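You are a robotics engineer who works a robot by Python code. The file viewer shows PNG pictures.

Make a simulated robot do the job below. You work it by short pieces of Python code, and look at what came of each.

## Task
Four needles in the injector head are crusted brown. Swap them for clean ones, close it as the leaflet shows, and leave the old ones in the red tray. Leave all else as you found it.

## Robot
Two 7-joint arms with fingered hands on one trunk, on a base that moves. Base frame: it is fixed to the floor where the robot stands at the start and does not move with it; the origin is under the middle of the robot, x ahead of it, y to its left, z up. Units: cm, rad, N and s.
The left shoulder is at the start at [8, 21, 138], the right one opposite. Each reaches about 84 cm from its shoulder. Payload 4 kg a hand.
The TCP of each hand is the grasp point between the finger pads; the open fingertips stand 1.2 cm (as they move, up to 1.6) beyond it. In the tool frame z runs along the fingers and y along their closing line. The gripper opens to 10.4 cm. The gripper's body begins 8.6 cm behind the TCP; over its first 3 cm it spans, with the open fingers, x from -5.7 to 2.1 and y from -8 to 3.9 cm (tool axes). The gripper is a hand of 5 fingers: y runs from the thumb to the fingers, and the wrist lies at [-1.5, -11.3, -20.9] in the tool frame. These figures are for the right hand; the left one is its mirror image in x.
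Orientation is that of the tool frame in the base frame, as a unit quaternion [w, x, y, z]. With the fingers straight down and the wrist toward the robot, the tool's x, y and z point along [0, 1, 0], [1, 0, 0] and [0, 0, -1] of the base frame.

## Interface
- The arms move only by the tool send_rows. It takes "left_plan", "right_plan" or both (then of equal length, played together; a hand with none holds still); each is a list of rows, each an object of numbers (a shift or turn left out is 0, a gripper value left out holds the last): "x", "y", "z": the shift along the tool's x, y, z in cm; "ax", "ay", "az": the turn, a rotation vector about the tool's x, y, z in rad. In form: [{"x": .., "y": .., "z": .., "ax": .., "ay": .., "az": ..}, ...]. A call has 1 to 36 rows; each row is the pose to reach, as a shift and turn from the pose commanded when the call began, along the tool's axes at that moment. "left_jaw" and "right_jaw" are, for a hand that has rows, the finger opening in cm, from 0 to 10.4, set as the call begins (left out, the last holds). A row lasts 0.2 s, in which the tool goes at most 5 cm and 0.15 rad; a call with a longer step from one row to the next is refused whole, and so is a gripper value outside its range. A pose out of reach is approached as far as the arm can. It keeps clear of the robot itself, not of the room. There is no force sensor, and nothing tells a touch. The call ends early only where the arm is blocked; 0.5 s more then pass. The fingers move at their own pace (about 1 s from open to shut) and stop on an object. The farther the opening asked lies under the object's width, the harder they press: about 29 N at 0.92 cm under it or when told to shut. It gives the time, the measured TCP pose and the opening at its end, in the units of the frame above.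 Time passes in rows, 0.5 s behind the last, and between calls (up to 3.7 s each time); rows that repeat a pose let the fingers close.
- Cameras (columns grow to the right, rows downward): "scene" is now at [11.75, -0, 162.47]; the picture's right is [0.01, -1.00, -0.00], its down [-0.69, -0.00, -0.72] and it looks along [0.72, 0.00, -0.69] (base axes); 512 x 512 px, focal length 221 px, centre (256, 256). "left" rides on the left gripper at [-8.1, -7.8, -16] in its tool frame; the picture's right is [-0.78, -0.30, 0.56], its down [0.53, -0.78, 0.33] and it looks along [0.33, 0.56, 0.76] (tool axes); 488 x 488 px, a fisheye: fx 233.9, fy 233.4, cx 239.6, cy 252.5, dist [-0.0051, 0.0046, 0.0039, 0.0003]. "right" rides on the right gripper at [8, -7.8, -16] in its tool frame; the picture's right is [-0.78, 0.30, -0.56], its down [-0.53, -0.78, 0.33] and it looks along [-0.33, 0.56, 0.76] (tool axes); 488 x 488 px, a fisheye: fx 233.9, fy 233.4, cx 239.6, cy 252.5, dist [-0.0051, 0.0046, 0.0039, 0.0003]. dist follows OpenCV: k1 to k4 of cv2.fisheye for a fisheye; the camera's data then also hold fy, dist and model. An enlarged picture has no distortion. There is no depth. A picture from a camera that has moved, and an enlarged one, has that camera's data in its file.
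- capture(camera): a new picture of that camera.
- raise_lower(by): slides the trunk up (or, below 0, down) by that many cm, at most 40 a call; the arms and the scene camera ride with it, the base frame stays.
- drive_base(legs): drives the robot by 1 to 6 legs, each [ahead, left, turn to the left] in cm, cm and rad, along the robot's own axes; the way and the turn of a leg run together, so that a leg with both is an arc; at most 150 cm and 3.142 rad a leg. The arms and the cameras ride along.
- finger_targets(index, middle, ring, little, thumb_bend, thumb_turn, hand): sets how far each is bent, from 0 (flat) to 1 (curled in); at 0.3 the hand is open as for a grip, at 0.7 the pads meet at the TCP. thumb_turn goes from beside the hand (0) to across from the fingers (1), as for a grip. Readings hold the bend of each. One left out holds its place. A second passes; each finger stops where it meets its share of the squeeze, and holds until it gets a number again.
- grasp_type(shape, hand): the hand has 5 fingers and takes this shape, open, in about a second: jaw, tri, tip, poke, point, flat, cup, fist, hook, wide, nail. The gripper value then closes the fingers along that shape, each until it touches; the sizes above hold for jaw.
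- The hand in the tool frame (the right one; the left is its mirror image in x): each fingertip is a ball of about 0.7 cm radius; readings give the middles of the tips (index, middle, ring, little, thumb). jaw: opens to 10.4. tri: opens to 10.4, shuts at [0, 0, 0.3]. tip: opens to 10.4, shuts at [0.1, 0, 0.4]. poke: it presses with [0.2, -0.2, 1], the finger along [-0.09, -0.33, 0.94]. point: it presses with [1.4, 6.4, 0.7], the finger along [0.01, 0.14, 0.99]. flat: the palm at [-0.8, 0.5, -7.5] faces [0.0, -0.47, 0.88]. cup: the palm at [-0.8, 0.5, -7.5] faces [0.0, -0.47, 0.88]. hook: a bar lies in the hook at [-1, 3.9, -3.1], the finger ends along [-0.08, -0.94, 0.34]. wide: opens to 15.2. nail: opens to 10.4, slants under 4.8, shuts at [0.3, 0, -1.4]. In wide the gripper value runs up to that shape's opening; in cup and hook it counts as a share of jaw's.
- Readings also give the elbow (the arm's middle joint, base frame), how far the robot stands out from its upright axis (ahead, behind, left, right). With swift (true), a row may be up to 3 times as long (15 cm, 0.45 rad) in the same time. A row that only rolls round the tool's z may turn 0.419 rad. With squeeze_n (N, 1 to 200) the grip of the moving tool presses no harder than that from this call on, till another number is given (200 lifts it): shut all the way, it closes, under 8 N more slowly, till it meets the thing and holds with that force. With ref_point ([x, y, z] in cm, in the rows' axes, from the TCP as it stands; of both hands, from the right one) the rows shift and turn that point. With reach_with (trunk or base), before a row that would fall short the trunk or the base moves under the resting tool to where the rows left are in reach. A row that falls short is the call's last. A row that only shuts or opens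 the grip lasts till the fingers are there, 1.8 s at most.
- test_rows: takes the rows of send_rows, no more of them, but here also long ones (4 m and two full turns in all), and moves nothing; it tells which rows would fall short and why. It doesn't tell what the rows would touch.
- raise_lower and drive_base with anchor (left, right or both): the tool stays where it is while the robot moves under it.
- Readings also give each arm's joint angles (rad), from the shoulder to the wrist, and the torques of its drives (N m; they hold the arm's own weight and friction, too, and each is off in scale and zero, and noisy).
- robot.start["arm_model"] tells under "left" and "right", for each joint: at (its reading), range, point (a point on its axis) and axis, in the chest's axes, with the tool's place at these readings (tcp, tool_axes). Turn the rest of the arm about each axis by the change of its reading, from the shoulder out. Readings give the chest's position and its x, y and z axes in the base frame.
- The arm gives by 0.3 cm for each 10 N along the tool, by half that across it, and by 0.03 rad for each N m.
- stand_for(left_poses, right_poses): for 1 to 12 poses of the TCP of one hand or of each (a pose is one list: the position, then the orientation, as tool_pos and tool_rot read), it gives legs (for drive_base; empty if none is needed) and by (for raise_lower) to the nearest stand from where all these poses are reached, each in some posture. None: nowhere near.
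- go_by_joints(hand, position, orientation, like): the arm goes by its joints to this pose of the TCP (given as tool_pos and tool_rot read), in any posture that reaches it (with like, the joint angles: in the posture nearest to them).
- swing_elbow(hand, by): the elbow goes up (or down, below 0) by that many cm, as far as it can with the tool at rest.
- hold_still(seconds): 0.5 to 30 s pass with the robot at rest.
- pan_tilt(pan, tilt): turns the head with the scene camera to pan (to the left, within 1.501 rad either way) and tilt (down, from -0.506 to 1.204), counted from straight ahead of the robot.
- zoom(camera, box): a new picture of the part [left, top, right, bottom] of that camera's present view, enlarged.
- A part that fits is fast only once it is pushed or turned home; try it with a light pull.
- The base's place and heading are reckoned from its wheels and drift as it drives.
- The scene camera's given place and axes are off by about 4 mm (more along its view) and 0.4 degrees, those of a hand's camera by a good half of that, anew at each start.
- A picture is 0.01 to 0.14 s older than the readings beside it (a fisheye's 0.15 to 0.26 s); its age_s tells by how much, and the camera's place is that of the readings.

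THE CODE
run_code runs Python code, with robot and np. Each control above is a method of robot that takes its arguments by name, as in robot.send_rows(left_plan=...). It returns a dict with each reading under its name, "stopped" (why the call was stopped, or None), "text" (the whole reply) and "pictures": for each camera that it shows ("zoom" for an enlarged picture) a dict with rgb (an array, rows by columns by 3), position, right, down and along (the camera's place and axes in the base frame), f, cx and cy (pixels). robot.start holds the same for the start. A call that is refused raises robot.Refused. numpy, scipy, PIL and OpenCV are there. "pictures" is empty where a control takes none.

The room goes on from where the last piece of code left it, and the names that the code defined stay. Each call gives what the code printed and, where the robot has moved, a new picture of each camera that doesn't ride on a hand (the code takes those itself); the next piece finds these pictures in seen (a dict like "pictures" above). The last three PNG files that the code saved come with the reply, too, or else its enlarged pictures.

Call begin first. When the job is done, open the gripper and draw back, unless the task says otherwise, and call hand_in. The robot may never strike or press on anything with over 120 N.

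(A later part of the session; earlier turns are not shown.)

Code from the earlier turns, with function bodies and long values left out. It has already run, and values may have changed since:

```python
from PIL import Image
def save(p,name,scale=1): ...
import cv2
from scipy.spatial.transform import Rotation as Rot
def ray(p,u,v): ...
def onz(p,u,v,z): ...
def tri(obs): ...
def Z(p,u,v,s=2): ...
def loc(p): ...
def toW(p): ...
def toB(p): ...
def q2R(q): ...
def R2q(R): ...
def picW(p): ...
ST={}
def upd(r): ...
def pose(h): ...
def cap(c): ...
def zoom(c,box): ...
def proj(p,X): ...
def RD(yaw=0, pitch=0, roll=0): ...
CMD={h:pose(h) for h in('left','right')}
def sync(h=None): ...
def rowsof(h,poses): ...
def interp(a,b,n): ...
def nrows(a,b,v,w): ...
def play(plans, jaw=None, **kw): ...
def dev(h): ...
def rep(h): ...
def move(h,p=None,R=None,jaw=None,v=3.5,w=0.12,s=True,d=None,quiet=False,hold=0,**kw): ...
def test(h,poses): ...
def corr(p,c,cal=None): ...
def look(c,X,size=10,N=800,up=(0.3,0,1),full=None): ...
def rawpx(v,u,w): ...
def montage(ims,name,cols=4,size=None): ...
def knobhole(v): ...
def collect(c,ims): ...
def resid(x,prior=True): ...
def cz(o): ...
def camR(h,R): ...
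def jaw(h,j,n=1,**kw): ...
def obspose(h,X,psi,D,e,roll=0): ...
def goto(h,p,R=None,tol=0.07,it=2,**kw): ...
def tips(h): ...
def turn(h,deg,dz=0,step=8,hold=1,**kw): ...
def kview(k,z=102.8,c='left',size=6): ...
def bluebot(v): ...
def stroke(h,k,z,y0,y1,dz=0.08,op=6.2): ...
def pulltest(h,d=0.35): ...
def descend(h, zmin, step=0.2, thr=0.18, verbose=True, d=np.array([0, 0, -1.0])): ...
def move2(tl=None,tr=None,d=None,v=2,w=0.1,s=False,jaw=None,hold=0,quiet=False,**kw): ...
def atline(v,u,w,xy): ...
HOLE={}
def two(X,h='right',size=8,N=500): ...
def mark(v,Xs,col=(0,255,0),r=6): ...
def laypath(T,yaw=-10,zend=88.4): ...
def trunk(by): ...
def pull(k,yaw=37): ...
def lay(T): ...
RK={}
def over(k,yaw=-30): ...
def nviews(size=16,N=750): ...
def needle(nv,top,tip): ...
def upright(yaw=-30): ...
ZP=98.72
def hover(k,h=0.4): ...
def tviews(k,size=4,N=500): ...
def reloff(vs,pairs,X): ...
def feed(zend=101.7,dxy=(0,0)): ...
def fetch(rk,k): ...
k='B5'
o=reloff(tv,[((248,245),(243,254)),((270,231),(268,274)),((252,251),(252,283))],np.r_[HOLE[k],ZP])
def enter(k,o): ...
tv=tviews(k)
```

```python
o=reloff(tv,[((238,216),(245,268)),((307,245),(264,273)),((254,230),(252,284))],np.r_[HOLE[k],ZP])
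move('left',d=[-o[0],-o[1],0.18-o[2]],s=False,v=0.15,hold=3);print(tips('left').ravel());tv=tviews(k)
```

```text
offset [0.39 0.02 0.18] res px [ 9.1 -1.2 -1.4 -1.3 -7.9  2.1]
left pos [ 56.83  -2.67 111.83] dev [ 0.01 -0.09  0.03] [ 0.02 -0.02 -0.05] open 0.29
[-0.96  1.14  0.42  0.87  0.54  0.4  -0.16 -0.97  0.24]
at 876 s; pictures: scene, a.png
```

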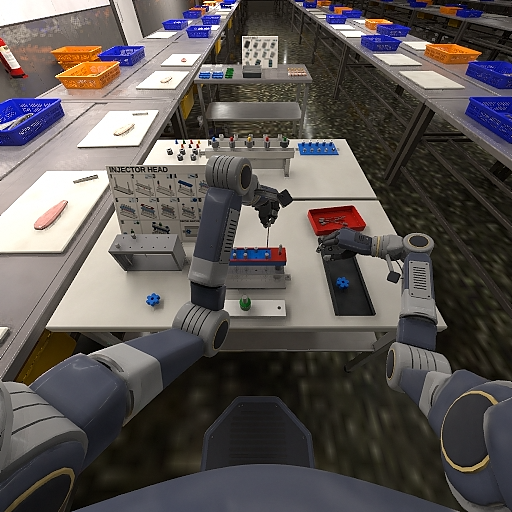

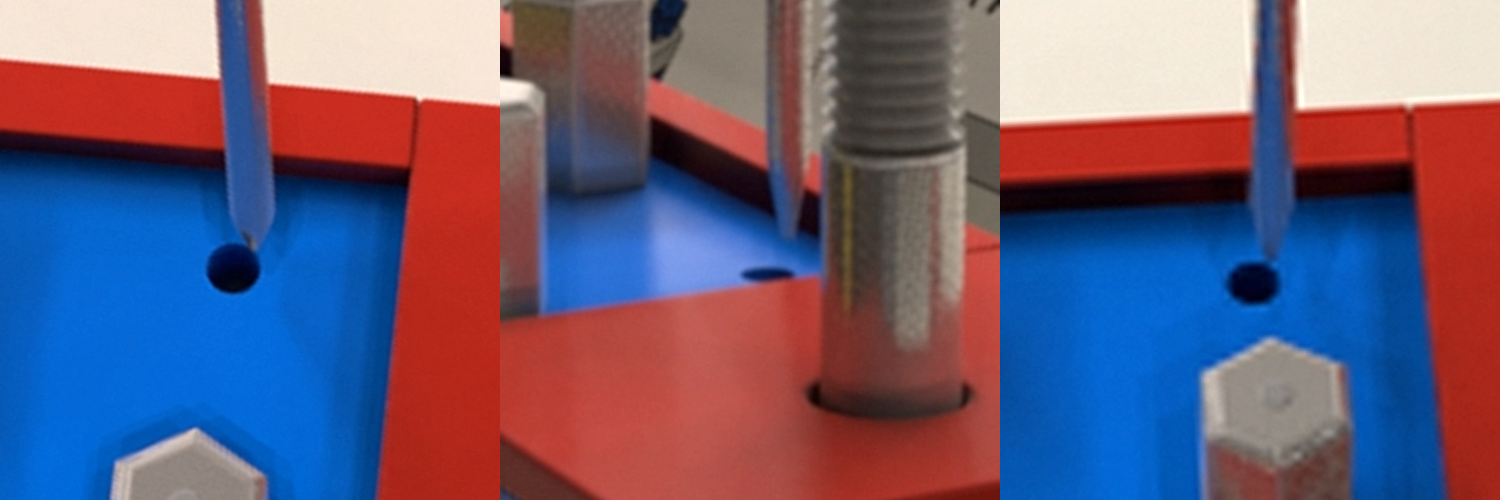

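```python
o=reloff(tv,[((253,250),(233,268)),((288,239),(268,274)),((271,260),(253,283))],np.r_[HOLE[k],ZP])
def dip(o,depth=0.3):
    p,R=CMD['left'];p1=p+[-o[0],-o[1],0]
    ps=[(p1,R),(p1,R)]+interp((p1,R),(p1+[0,0,-o[2]-depth],R),3)
    play({'left':ps});rep('left');print(tips('left').ravel());return tviews(k)
tv=dip(o)
```

```text
offset [ 0.06 -0.16  0.29] res px [-0.7  0.4 -4.4  4.2  1.4 -6.5]
left pos [ 56.8   -2.56 111.37] dev [ 0.04 -0.14  0.16] [-0.06 -0.11 -0.05] open 0.3
[-0.96  1.14  0.42  0.87  0.54  0.4  -0.16 -0.97  0.24]
at 877 s; pictures: scene, a.png
```

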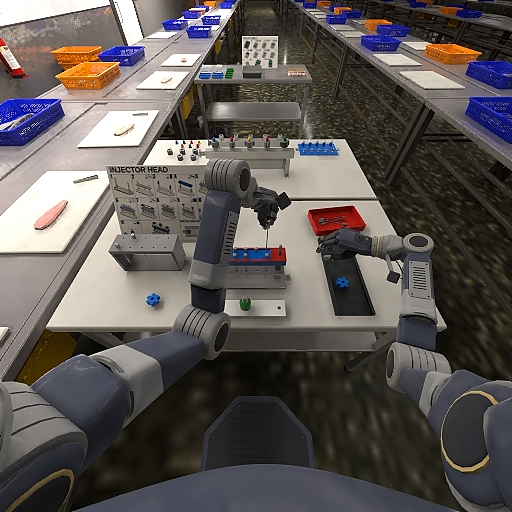

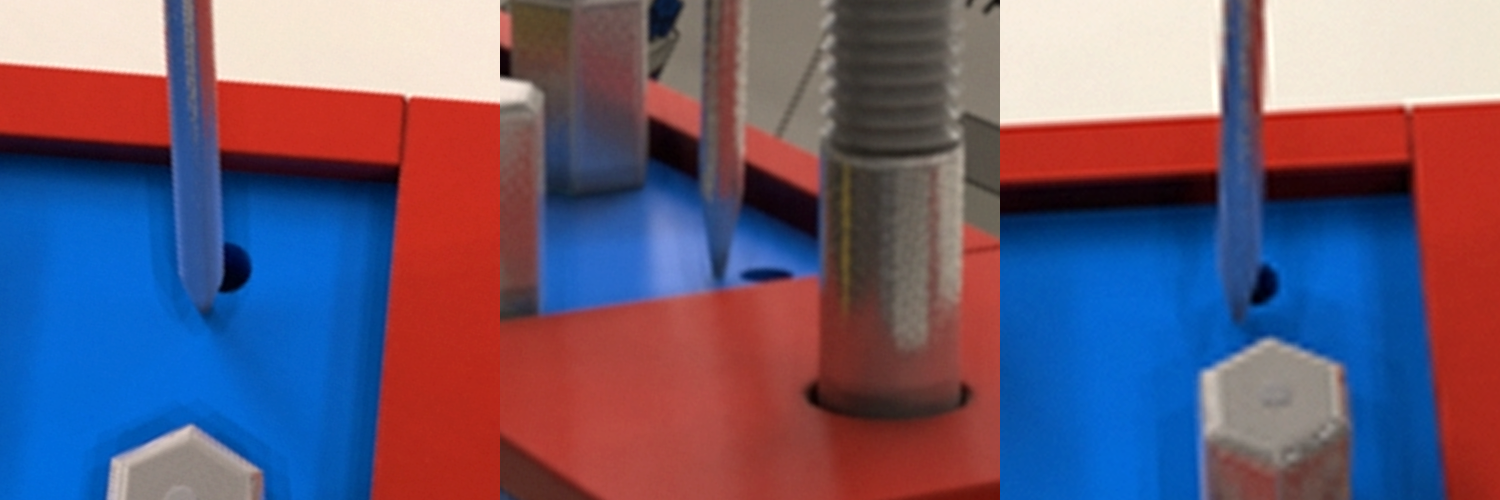

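```python
move('left',d=[0,0,0.8],s=False,v=0.3,hold=1)
X=np.r_[HOLE[k],ZP+0.4];ims=[]
for i in range(10):
    ims.append(cv2.convertScaleAbs(look('left',X,3,300)['rgb'],alpha=1.5));print(tips('left').ravel(),ST['left_opening'],pose('left')[0])
    upd(robot.hold_still(seconds=0.5))
montage(ims,'a.png',5)
p,R=pose('left');save(look('left',p,5,700),'b.png')
```

```text
left pos [ 56.8   -2.5  111.96] dev [ 0.04 -0.08 -0.05] [0.1  0.07 0.19] open 0.25
[-0.92  1.06  0.36  0.87  0.54  0.4   0.   -0.87  0.24] 0.25 [ 56.8   -2.5  111.96]
[-0.92  1.06  0.36  0.87  0.54  0.4   0.   -0.87  0.24] 0.25 [ 56.81  -2.51 111.96]
[-0.92  1.06  0.36  0.87  0.54  0.4   0.   -0.87  0.24] 0.25 [ 56.81  -2.51 111.97]
[-0.92  1.06  0.36  0.87  0.54  0.4   0.   -0.87  0.24] 0.25 [ 56.81  -2.51 111.96]
[-0.92  1.06  0.36  0.87  0.54  0.4   0.   -0.87  0.24] 0.25 [ 56.81  -2.51 111.96]
[-0.92  1.06  0.36  0.87  0.54  0.4   0.   -0.87  0.24] 0.25 [ 56.81  -2.51 111.96]
[-0.92  1.06  0.36  0.87  0.54  0.4   0.   -0.87  0.24] 0.25 [ 56.81  -2.51 111.96]
[-0.92  1.06  0.36  0.87  0.54  0.4   0.   -0.87  0.24] 0.25 [ 56.81  -2.51 111.96]
[-0.92  1.06  0.36  0.87  0.54  0.4   0.   -0.87  0.24] 0.25 [ 56.81  -2.51 111.96]
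[-0.92  1.06  0.36  0.87  0.54  0.4   0.   -0.87  0.24] 0.25 [ 56.81  -2.51 111.96]
at 883 s; pictures: scene, a.png, b.png
```

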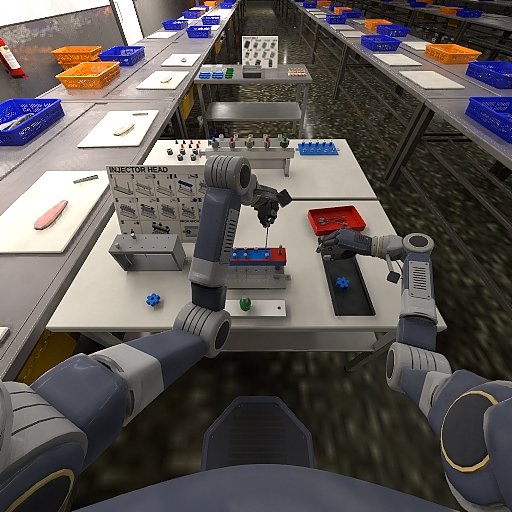

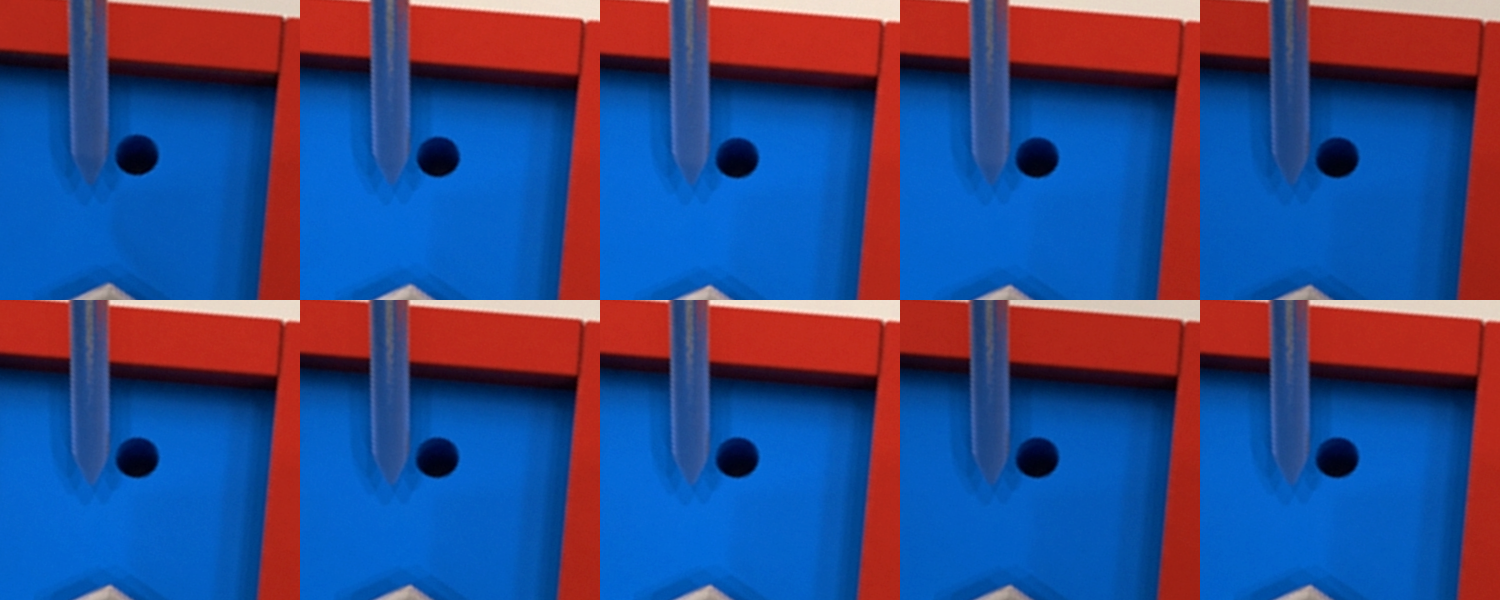

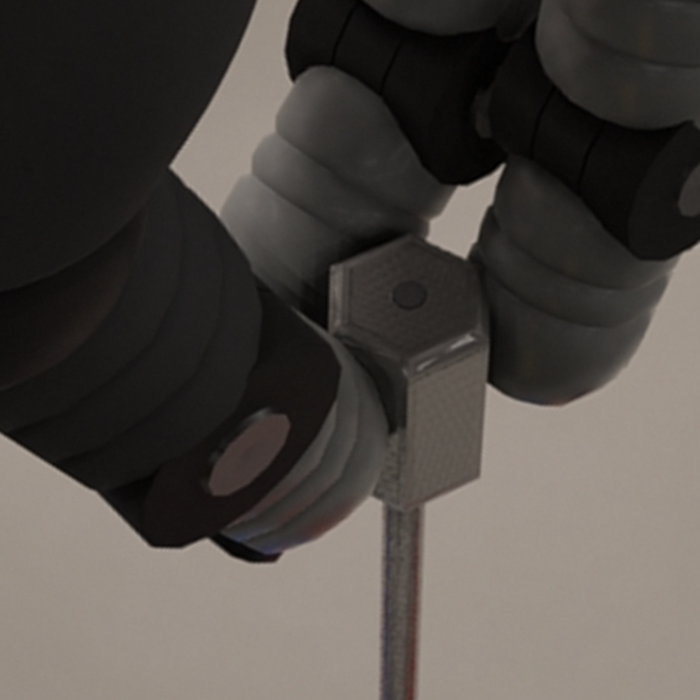

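```python
tv=tviews(k)
p,R=pose('left');c=p+R[:,2]*6
nv=[look('scene',c,16,750,up=(0,0,1)),look('right',c,16,750,up=(0,0,1))]
montage([mark(v,[np.r_[HOLE[k],z] for z in(ZP,p[2]-1.5)]) for v in nv],'b.png')
```

```text
at 883 s; pictures: a.png, b.png
```

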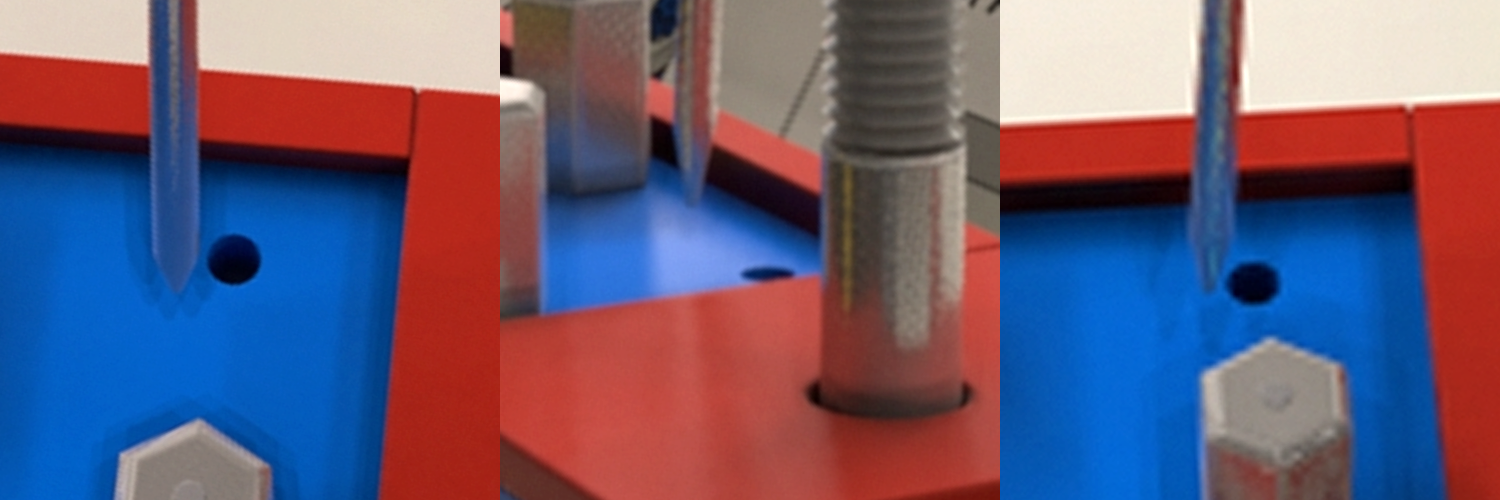

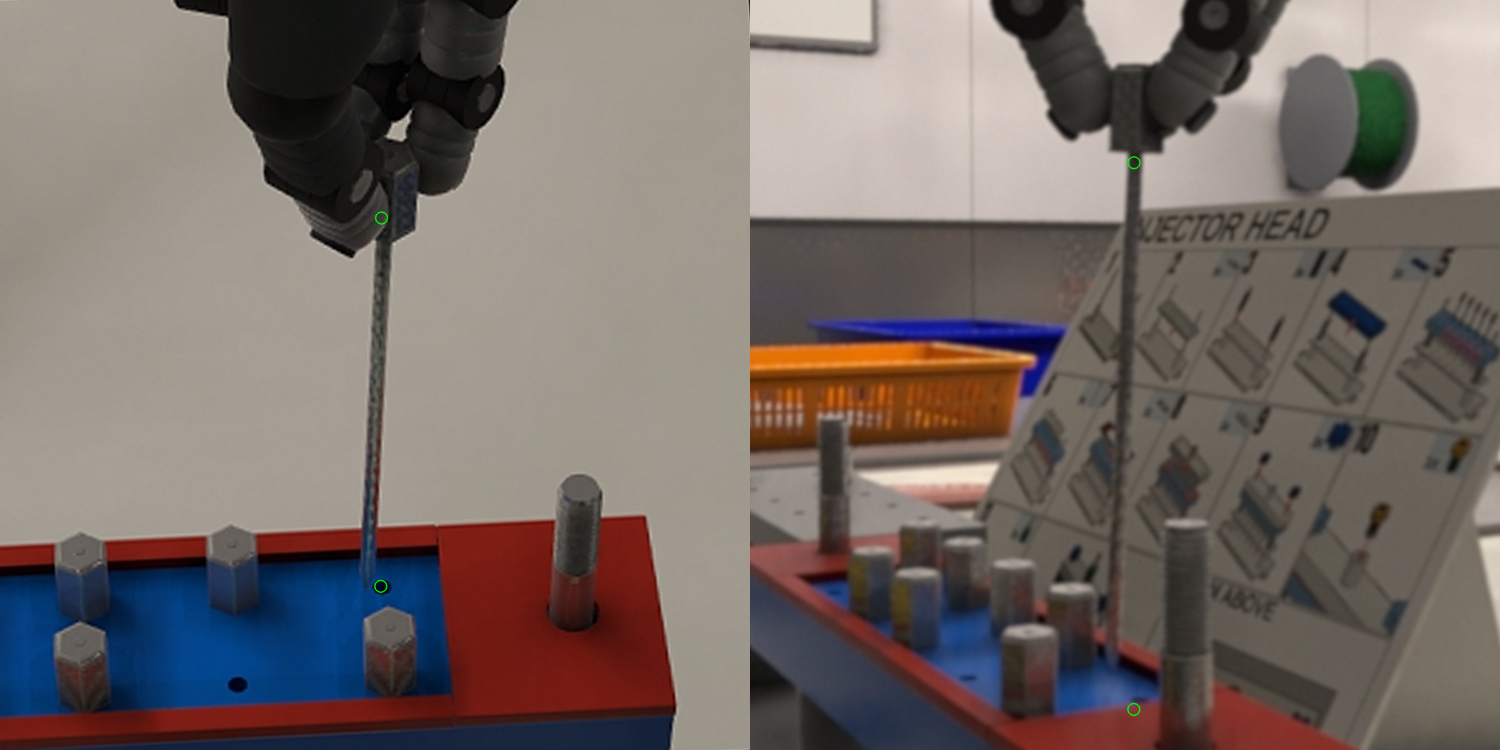

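```python
o=reloff(tv,[((179,294),(234,259)),((192,208),(268,274)),((210,294),(253,283))],np.r_[HOLE[k],ZP])
def swing(t):
    # rotation that moves the needle's point by t (xy) about the TCP
    return Rot.from_rotvec(np.cross([0,0,-1.],[t[0],t[1],0])/12.7).as_matrix()
t=np.array([0.4,-0.42])
p,R=CMD['left']
move('left',p+[-o[0]-t[0],-o[1]-t[1],0.25-o[2]],swing(t)@R,s=False,v=0.15,w=0.012,hold=3);print(tips('left').ravel());tv=tviews(k)
```

```text
offset [-0.51  0.38  0.52] res px [ 0.7 -2.6 -2.8  1.1  0.6 -0.2]
left pos [ 56.98  -2.39 111.93] dev [ 0.11 -0.01  0.19] [0.1  0.03 0.01] open 0.25
[-0.92  1.06  0.36  0.87  0.54  0.4   0.   -0.87  0.24]
at 885 s; pictures: scene, a.png
```

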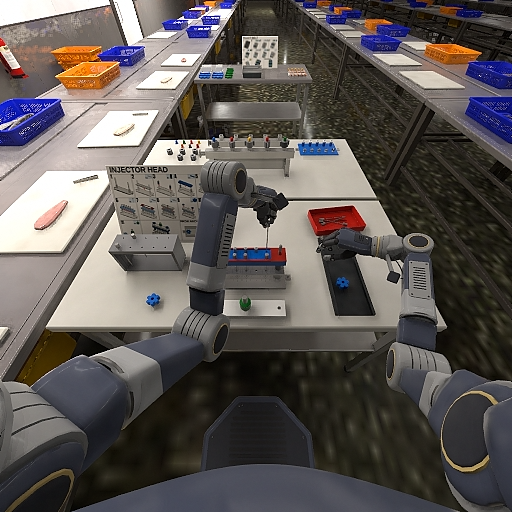

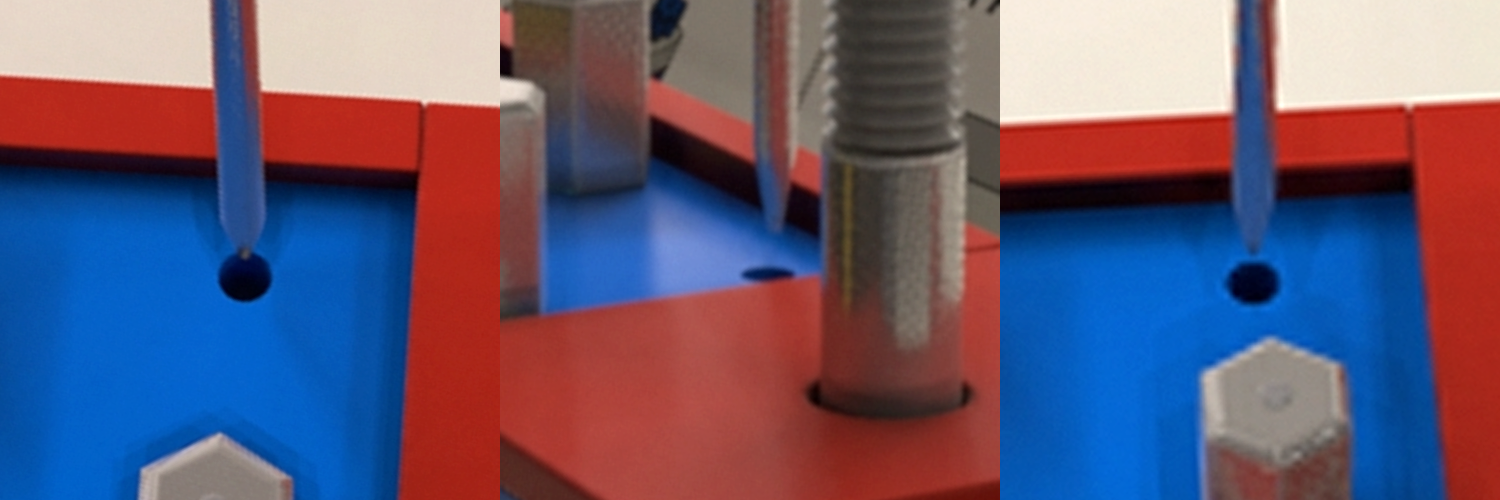

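```python
o=reloff(tv,[((245,258),(245,276)),((275,234),(268,274)),((254,254),(253,283))],np.r_[HOLE[k],ZP])
tv=dip(o*[0.5,0.5,1],0.35)
```

```text
offset [ 0.04 -0.01  0.32] res px [ 0.8 -1.5 -2.   0.9 -0.  -0.6]
left pos [ 57.05  -2.39 111.08] dev [ 0.2  -0.02  0.01] [0.1  0.03 0.01] open 0.25
[-0.92  1.06  0.36  0.87  0.54  0.4   0.   -0.87  0.24]
at 886 s; pictures: scene, a.png
```

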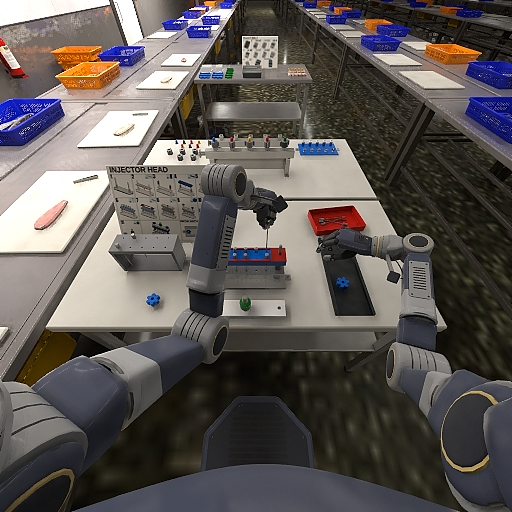

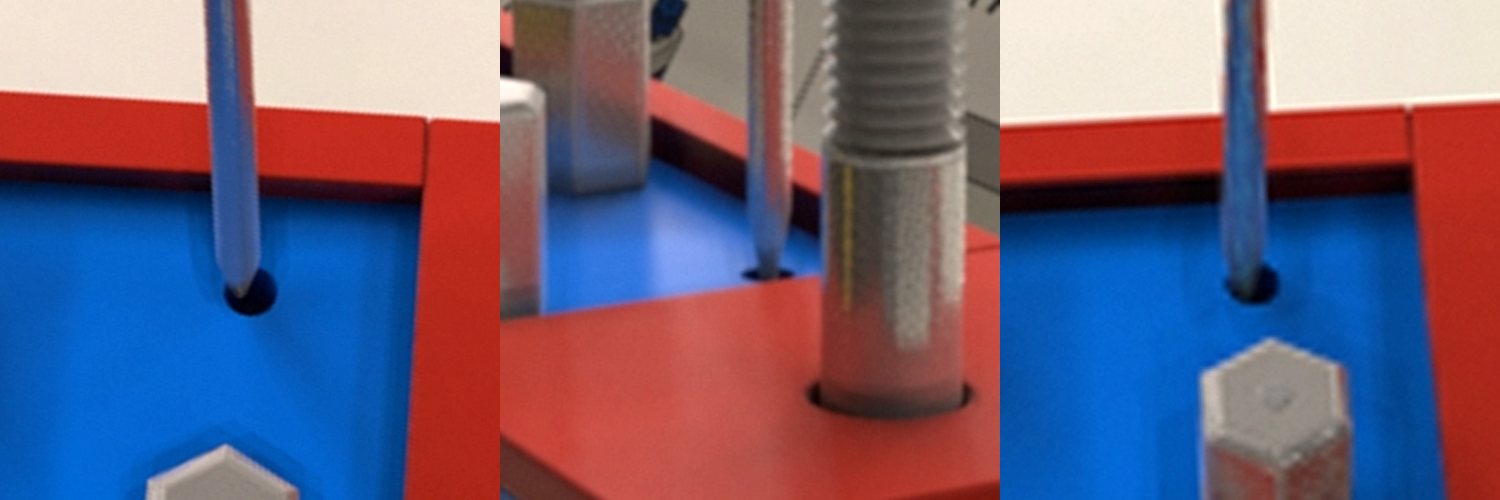

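```python
def deeper(k,d):
    move('left',d=d,s=False,v=0.2)
    tv=tviews(k)
    p,R=pose('left');c=p+R[:,2]*6
    nv=[look('scene',c,16,750,up=(0,0,1)),look('right',c,16,750,up=(0,0,1))]
    montage([mark(v,[np.r_[HOLE[k],z] for z in(ZP,p[2]-1.5)]) for v in nv],'b.png')
deeper(k,[0,-0.05,-1.4])
```

```text
left pos [ 56.83  -2.59 109.78] dev [-0.02 -0.16  0.11] [0.1  0.03 0.01] open 0.25
at 888 s; pictures: scene, a.png, b.png
```

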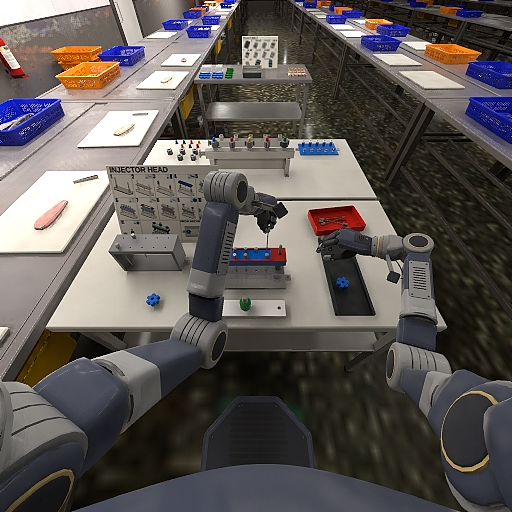

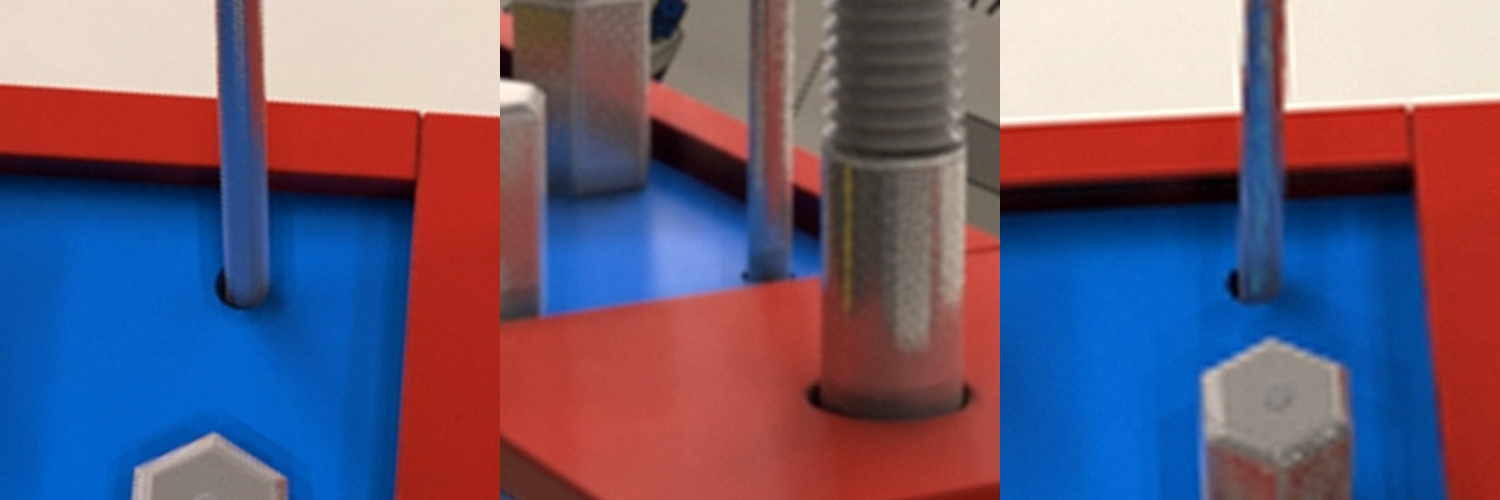

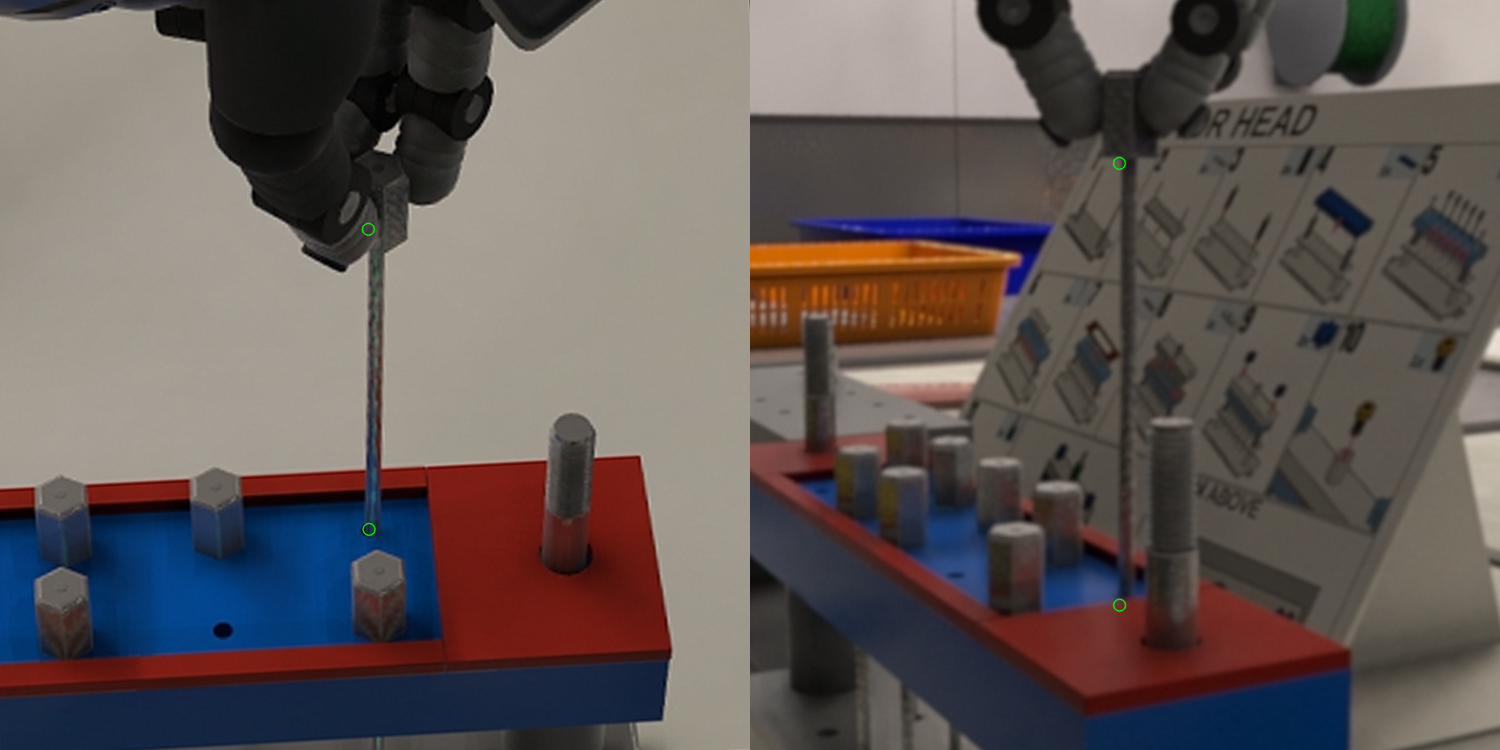

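```python
def finish(k,dxy):
    ok=feed(101.7,dxy);print(ok)
    vs=[look('left',np.r_[HOLE[k],101],8,500),look('right',np.r_[HOLE[k],96],16,500,up=(0,0,1)),look('scene',np.r_[HOLE[k],96],16,500,up=(0,0,1))]
    if ok:
        jaw('left',2.2,6)
        move('left',d=[0,0,5],v=1.5)
        vs+=[mark(v,[np.r_[HOLE[j],100.52] for j in HOLE]) for v in [look('left',np.r_[HOLE[k],100],8,500),look('right',np.r_[HOLE[k],100],8,500,up=(0,0,1)),look('scene',np.r_[HOLE[k],100],8,500,up=(0,0,1))]]
    montage(vs,'a.png',3)
finish(k,(0,0.12))
```

```text
108.47 [-0.03  0.02  0.02] [0.36 0.4  0.24] 0.25
107.27 [-0.21 -0.12  0.05] [0.36 0.4  0.24] 0.25
106.07 [ 0.03 -0.02  0.03] [0.36 0.4  0.24] 0.25
104.87 [ 0.12  0.01 -0.04] [0.36 0.4  0.24] 0.25
104.27 [ 0.12 -0.03  0.  ] [0.36 0.4  0.24] 0.25
103.67 [0.02 0.15 0.1 ] [0.36 0.4  0.24] 0.25
103.07 [ 0.07 -0.06  0.05] [0.36 0.4  0.24] 0.25
102.47 [ 0.12 -0.11  0.05] [0.36 0.4  0.24] 0.25
101.7 [ 0.01 -0.01 -0.04] [0.36 0.4  0.24] 0.25
True
left pos [ 56.68  -2.34 106.73] dev [-0.21 -0.03  0.04] [ 0.   -0.01 -0.11] open 2.13
at 900 s; pictures: scene, a.png
```

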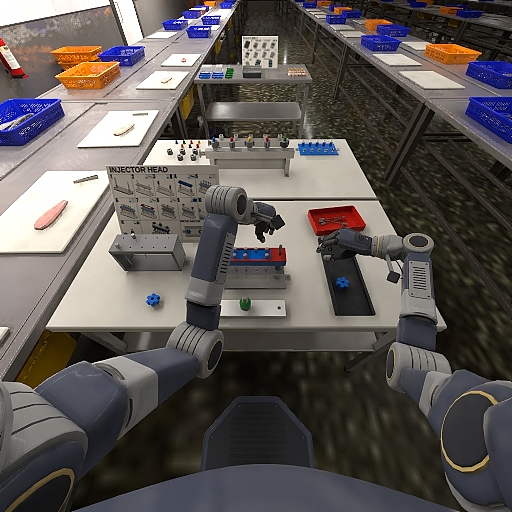

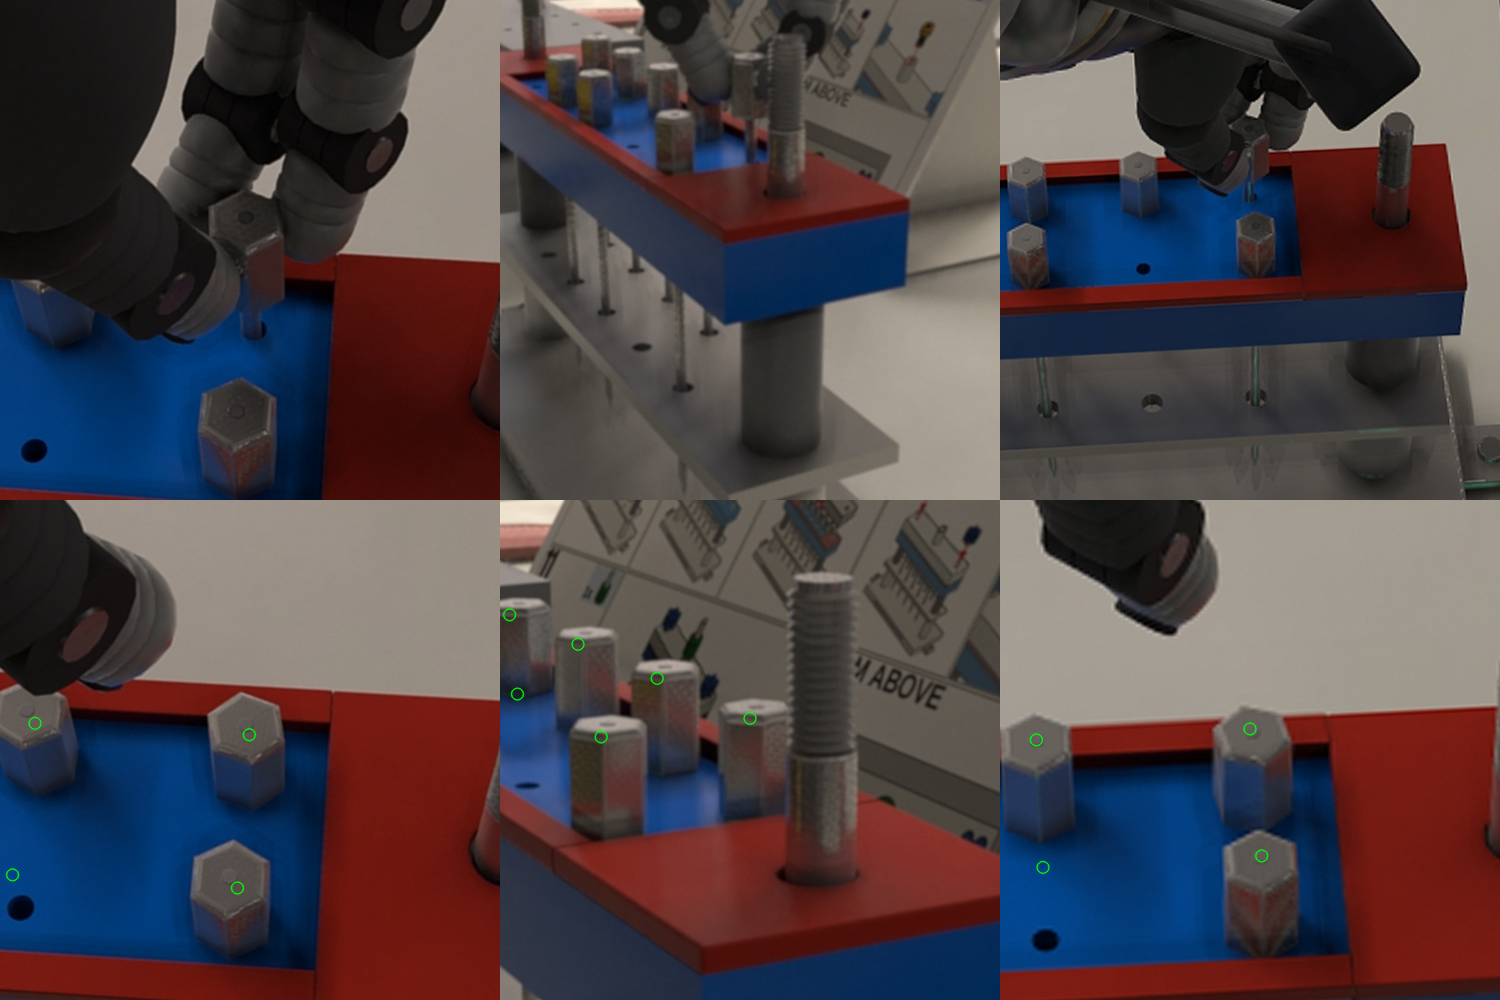

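```python
def pregrasp(rk):
    g,R=over(rk)
    move('left',[*pose('left')[0][:2],110],R,jaw=2.6)
    move('left',g+[0,0,11],R);goto('left',g+[0,0,2.2],R,v=2);goto('left',g,R,v=0.7)
    v=look('left',RK[rk],5,700);p,R=pose('left')
    Image.fromarray(cv2.convertScaleAbs(mark(v,[p+R@[0,0.05,-0.3]]),alpha=1.6)).save('a.png');print(tips('left').ravel());return v
def carry(rk,k):
    jaw('left',0,12,squeeze_n=6);print(tips('left').ravel(),ST['left_opening'])
    ims=[look('left',RK[rk],7,500)]
    move('left',d=[0,0,2],s=False,v=0.5);print(tips('left').ravel(),ST['left_opening'])
    ims+=[look('left',RK[rk]+[0,0,2],7,500)];montage(ims,'b.png')
    t_=tips('left')
    if t_[2,1]>-0.7 and t_[0,1]<0.5: print('no grip?');return None
    move('left',d=[0,0,10.3],s=False,v=0.8,hold=1);print(tips('left').ravel(),ST['left_opening'])
    move('left',d=[0,0,7.5],s=False,v=2)
    move('left',[*HOLE[k],118.4],RD(-30),v=2.5)
    goto('left',[*HOLE[k],114.2],RD(-30),v=1.5);print(tips('left').ravel(),ST['left_opening'])
    nv=nviews();montage(nv,'a.png');return nv
v=pregrasp('R2')
```

```text
left pos [ 56.93  -2.4  109.98] dev [ 0.25 -0.06 -0.02] [ 0.08 -0.08 -0.05] open 2.61
left pos [ 64.83  43.82 109.63] dev [-0.09 -0.05  0.02] [ 0.16  0.   -0.05] open 2.61
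left pos [ 64.97  43.88 100.66] dev [ 0.05  0.01 -0.15] [ 0.08  0.08 -0.05] open 2.61
left pos [64.92 43.81 98.65] dev [ 0.   -0.06  0.04] [-0.07 -0.25  0.06] open 2.61
[-0.92  2.    0.47  0.8   1.91  0.42  0.03 -2.1   0.32]
at 909 s; pictures: scene, a.png
```

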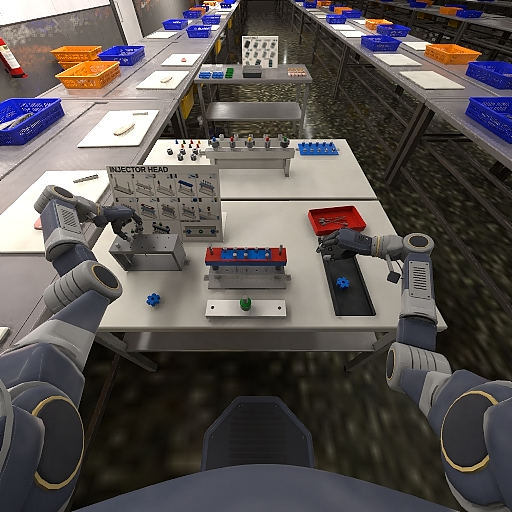

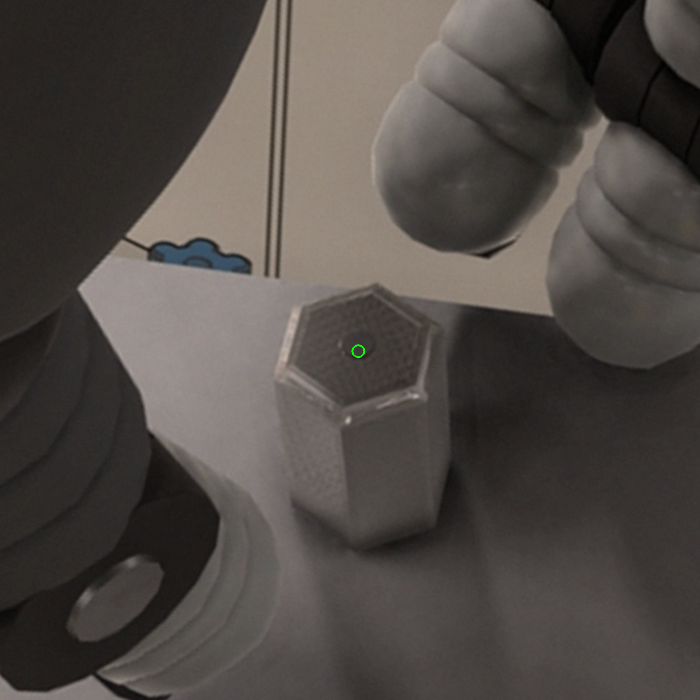

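```python
k='F4';nv=carry('R2',k)
```

```text
[-0.93  0.31  0.42  0.91  0.94  0.44  0.   -1.07  0.33] 0.41
left pos [ 64.93  43.84 100.83] dev [ 0.02 -0.03  0.22] [-0.07 -0.41  0.06] open 0.28
[-0.89  0.47  0.38  0.91  0.94  0.44  0.   -1.07  0.33] 0.28
left pos [ 64.85  43.55 111.07] dev [-0.07 -0.32  0.16] [-0.09  0.24  0.06] open 0.49
[-0.79  0.57  0.29  0.91  0.94  0.44  0.   -1.07  0.33] 0.49
left pos [ 64.93  43.82 118.64] dev [ 0.02 -0.05  0.23] [-0.01  0.32  0.06] open 0.49
left pos [ 54.34   0.54 118.63] dev [-0.11  0.09  0.23] [-0.23 -0.41 -0.42] open 0.39
left pos [ 54.4    0.53 114.1 ] dev [-0.05  0.08 -0.1 ] [-0.01  0.32  0.17] open 0.39
[-0.83  0.51  0.29  0.91  0.94  0.44  0.   -1.07  0.33] 0.39
at 923 s; pictures: scene, b.png, a.png
```

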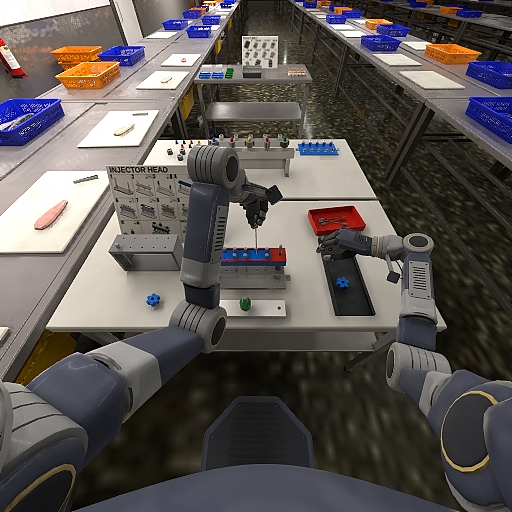

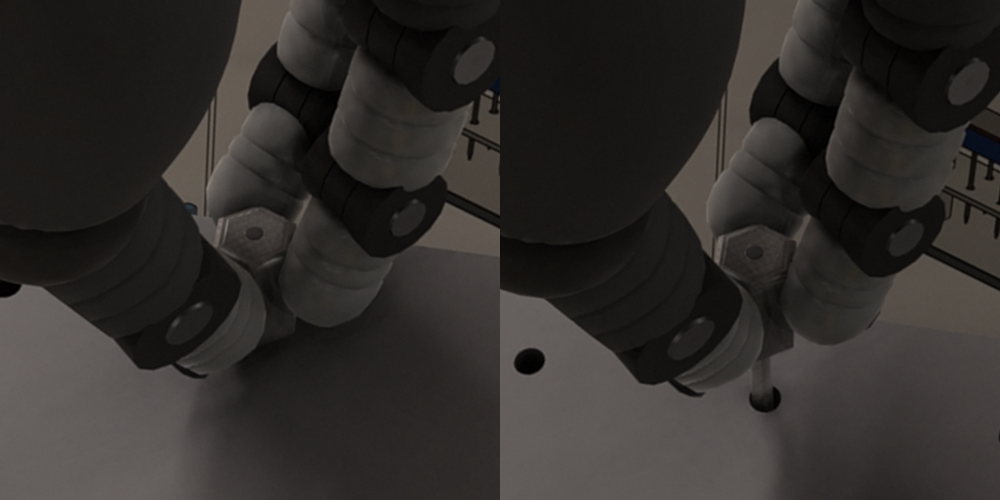

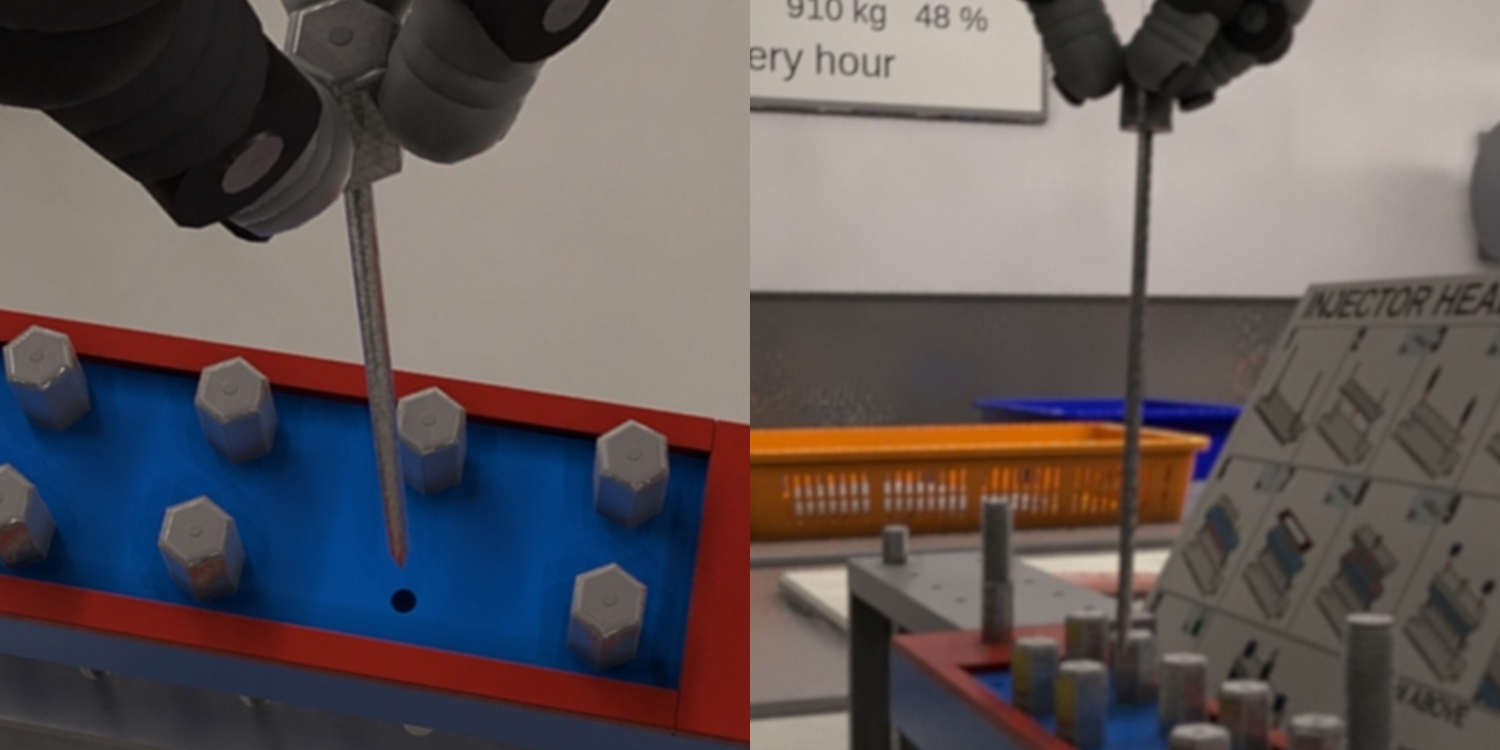

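```python
needle(nv,[(340,36),(400,44)],[(402,567),(372,650)])
print(onz(nv[0],403,601,ZP),HOLE[k])
hover(k,0.55);upd(robot.hold_still(seconds=1));tv=tviews(k);print(tips('left').ravel())
```

```text
top [ 54.8    0.49 114.58] [0.14, 0.14] tip [ 54.08   0.31 101.72] [0.14, 0.14] len 12.880616494422084 tilt deg [-3.21 -0.77]
{'top': array([ 0.15,  0.36, -0.48]), 'tip': array([-0.32, -0.11, 12.38])}
[54.4   0.55 98.72] [54.45  0.45]
left pos [ 54.04   0.47 111.7 ] dev [-0.05 -0.03  0.05] [-0.1  -0.09  0.05] open 0.43
[-0.83  0.51  0.29  0.91  0.94  0.44  0.   -1.07  0.33]
at 926 s; pictures: scene, a.png
```

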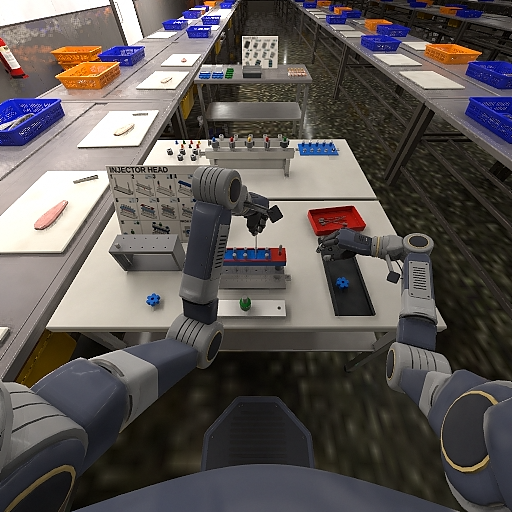

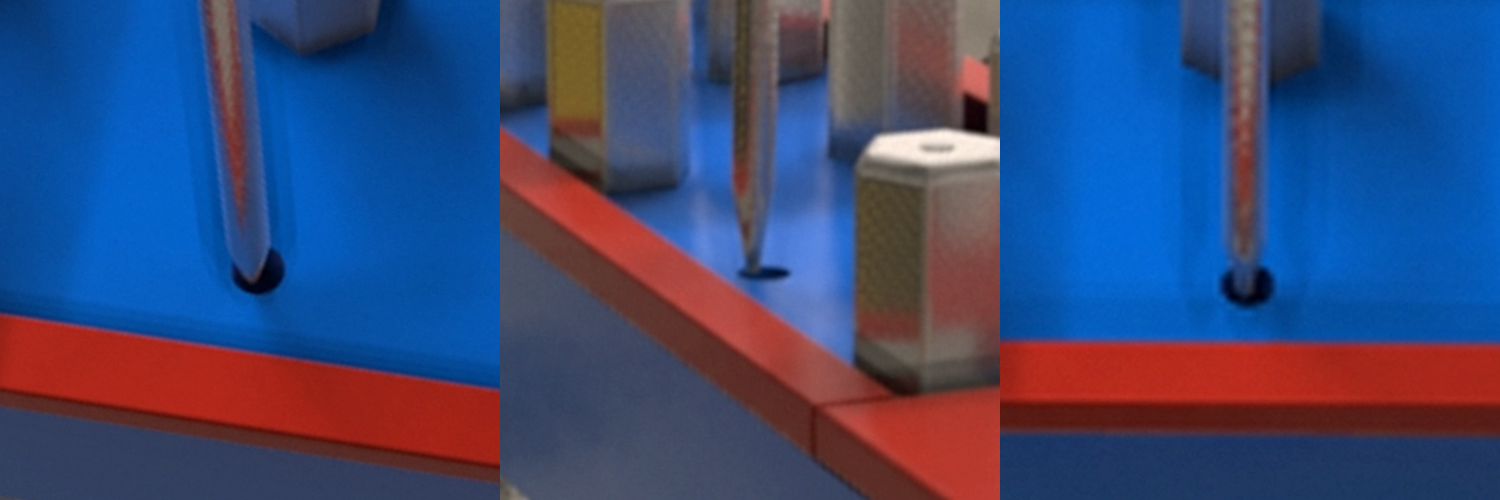

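```python
o=reloff(tv,[((253,285),(258,271)),((253,273),(264,273)),((245,294),(247,286))],np.r_[HOLE[k],ZP])
tv=dip(o,0.4)
```

```text
offset [-0.1   0.01  0.01] res px [ 0.9 -3.  -1.6  0.1  0.1  1.7]
left pos [ 54.24   0.55 111.38] dev [0.05 0.05 0.13] [-0.1  -0.09  0.05] open 0.43
[-0.83  0.51  0.29  0.91  0.94  0.44  0.   -1.07  0.33]
at 927 s; pictures: scene, a.png
```

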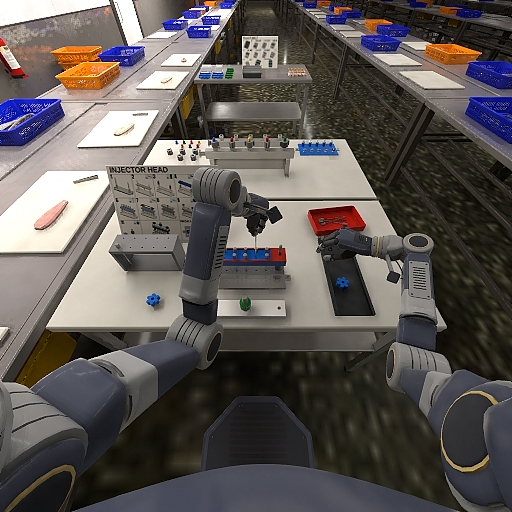

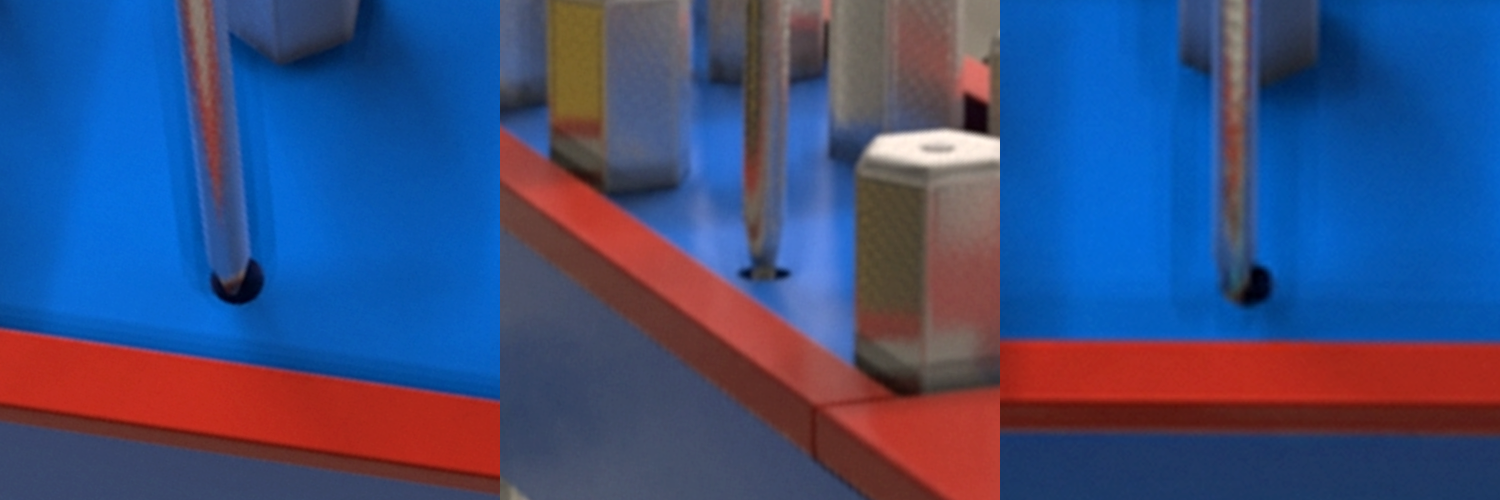

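```python
deeper(k,[0,-0.05,-1.4])
```

```text
left pos [ 54.21   0.5  110.02] dev [0.02 0.06 0.17] [-0.1  -0.09  0.05] open 0.43
at 929 s; pictures: scene, a.png, b.png
```

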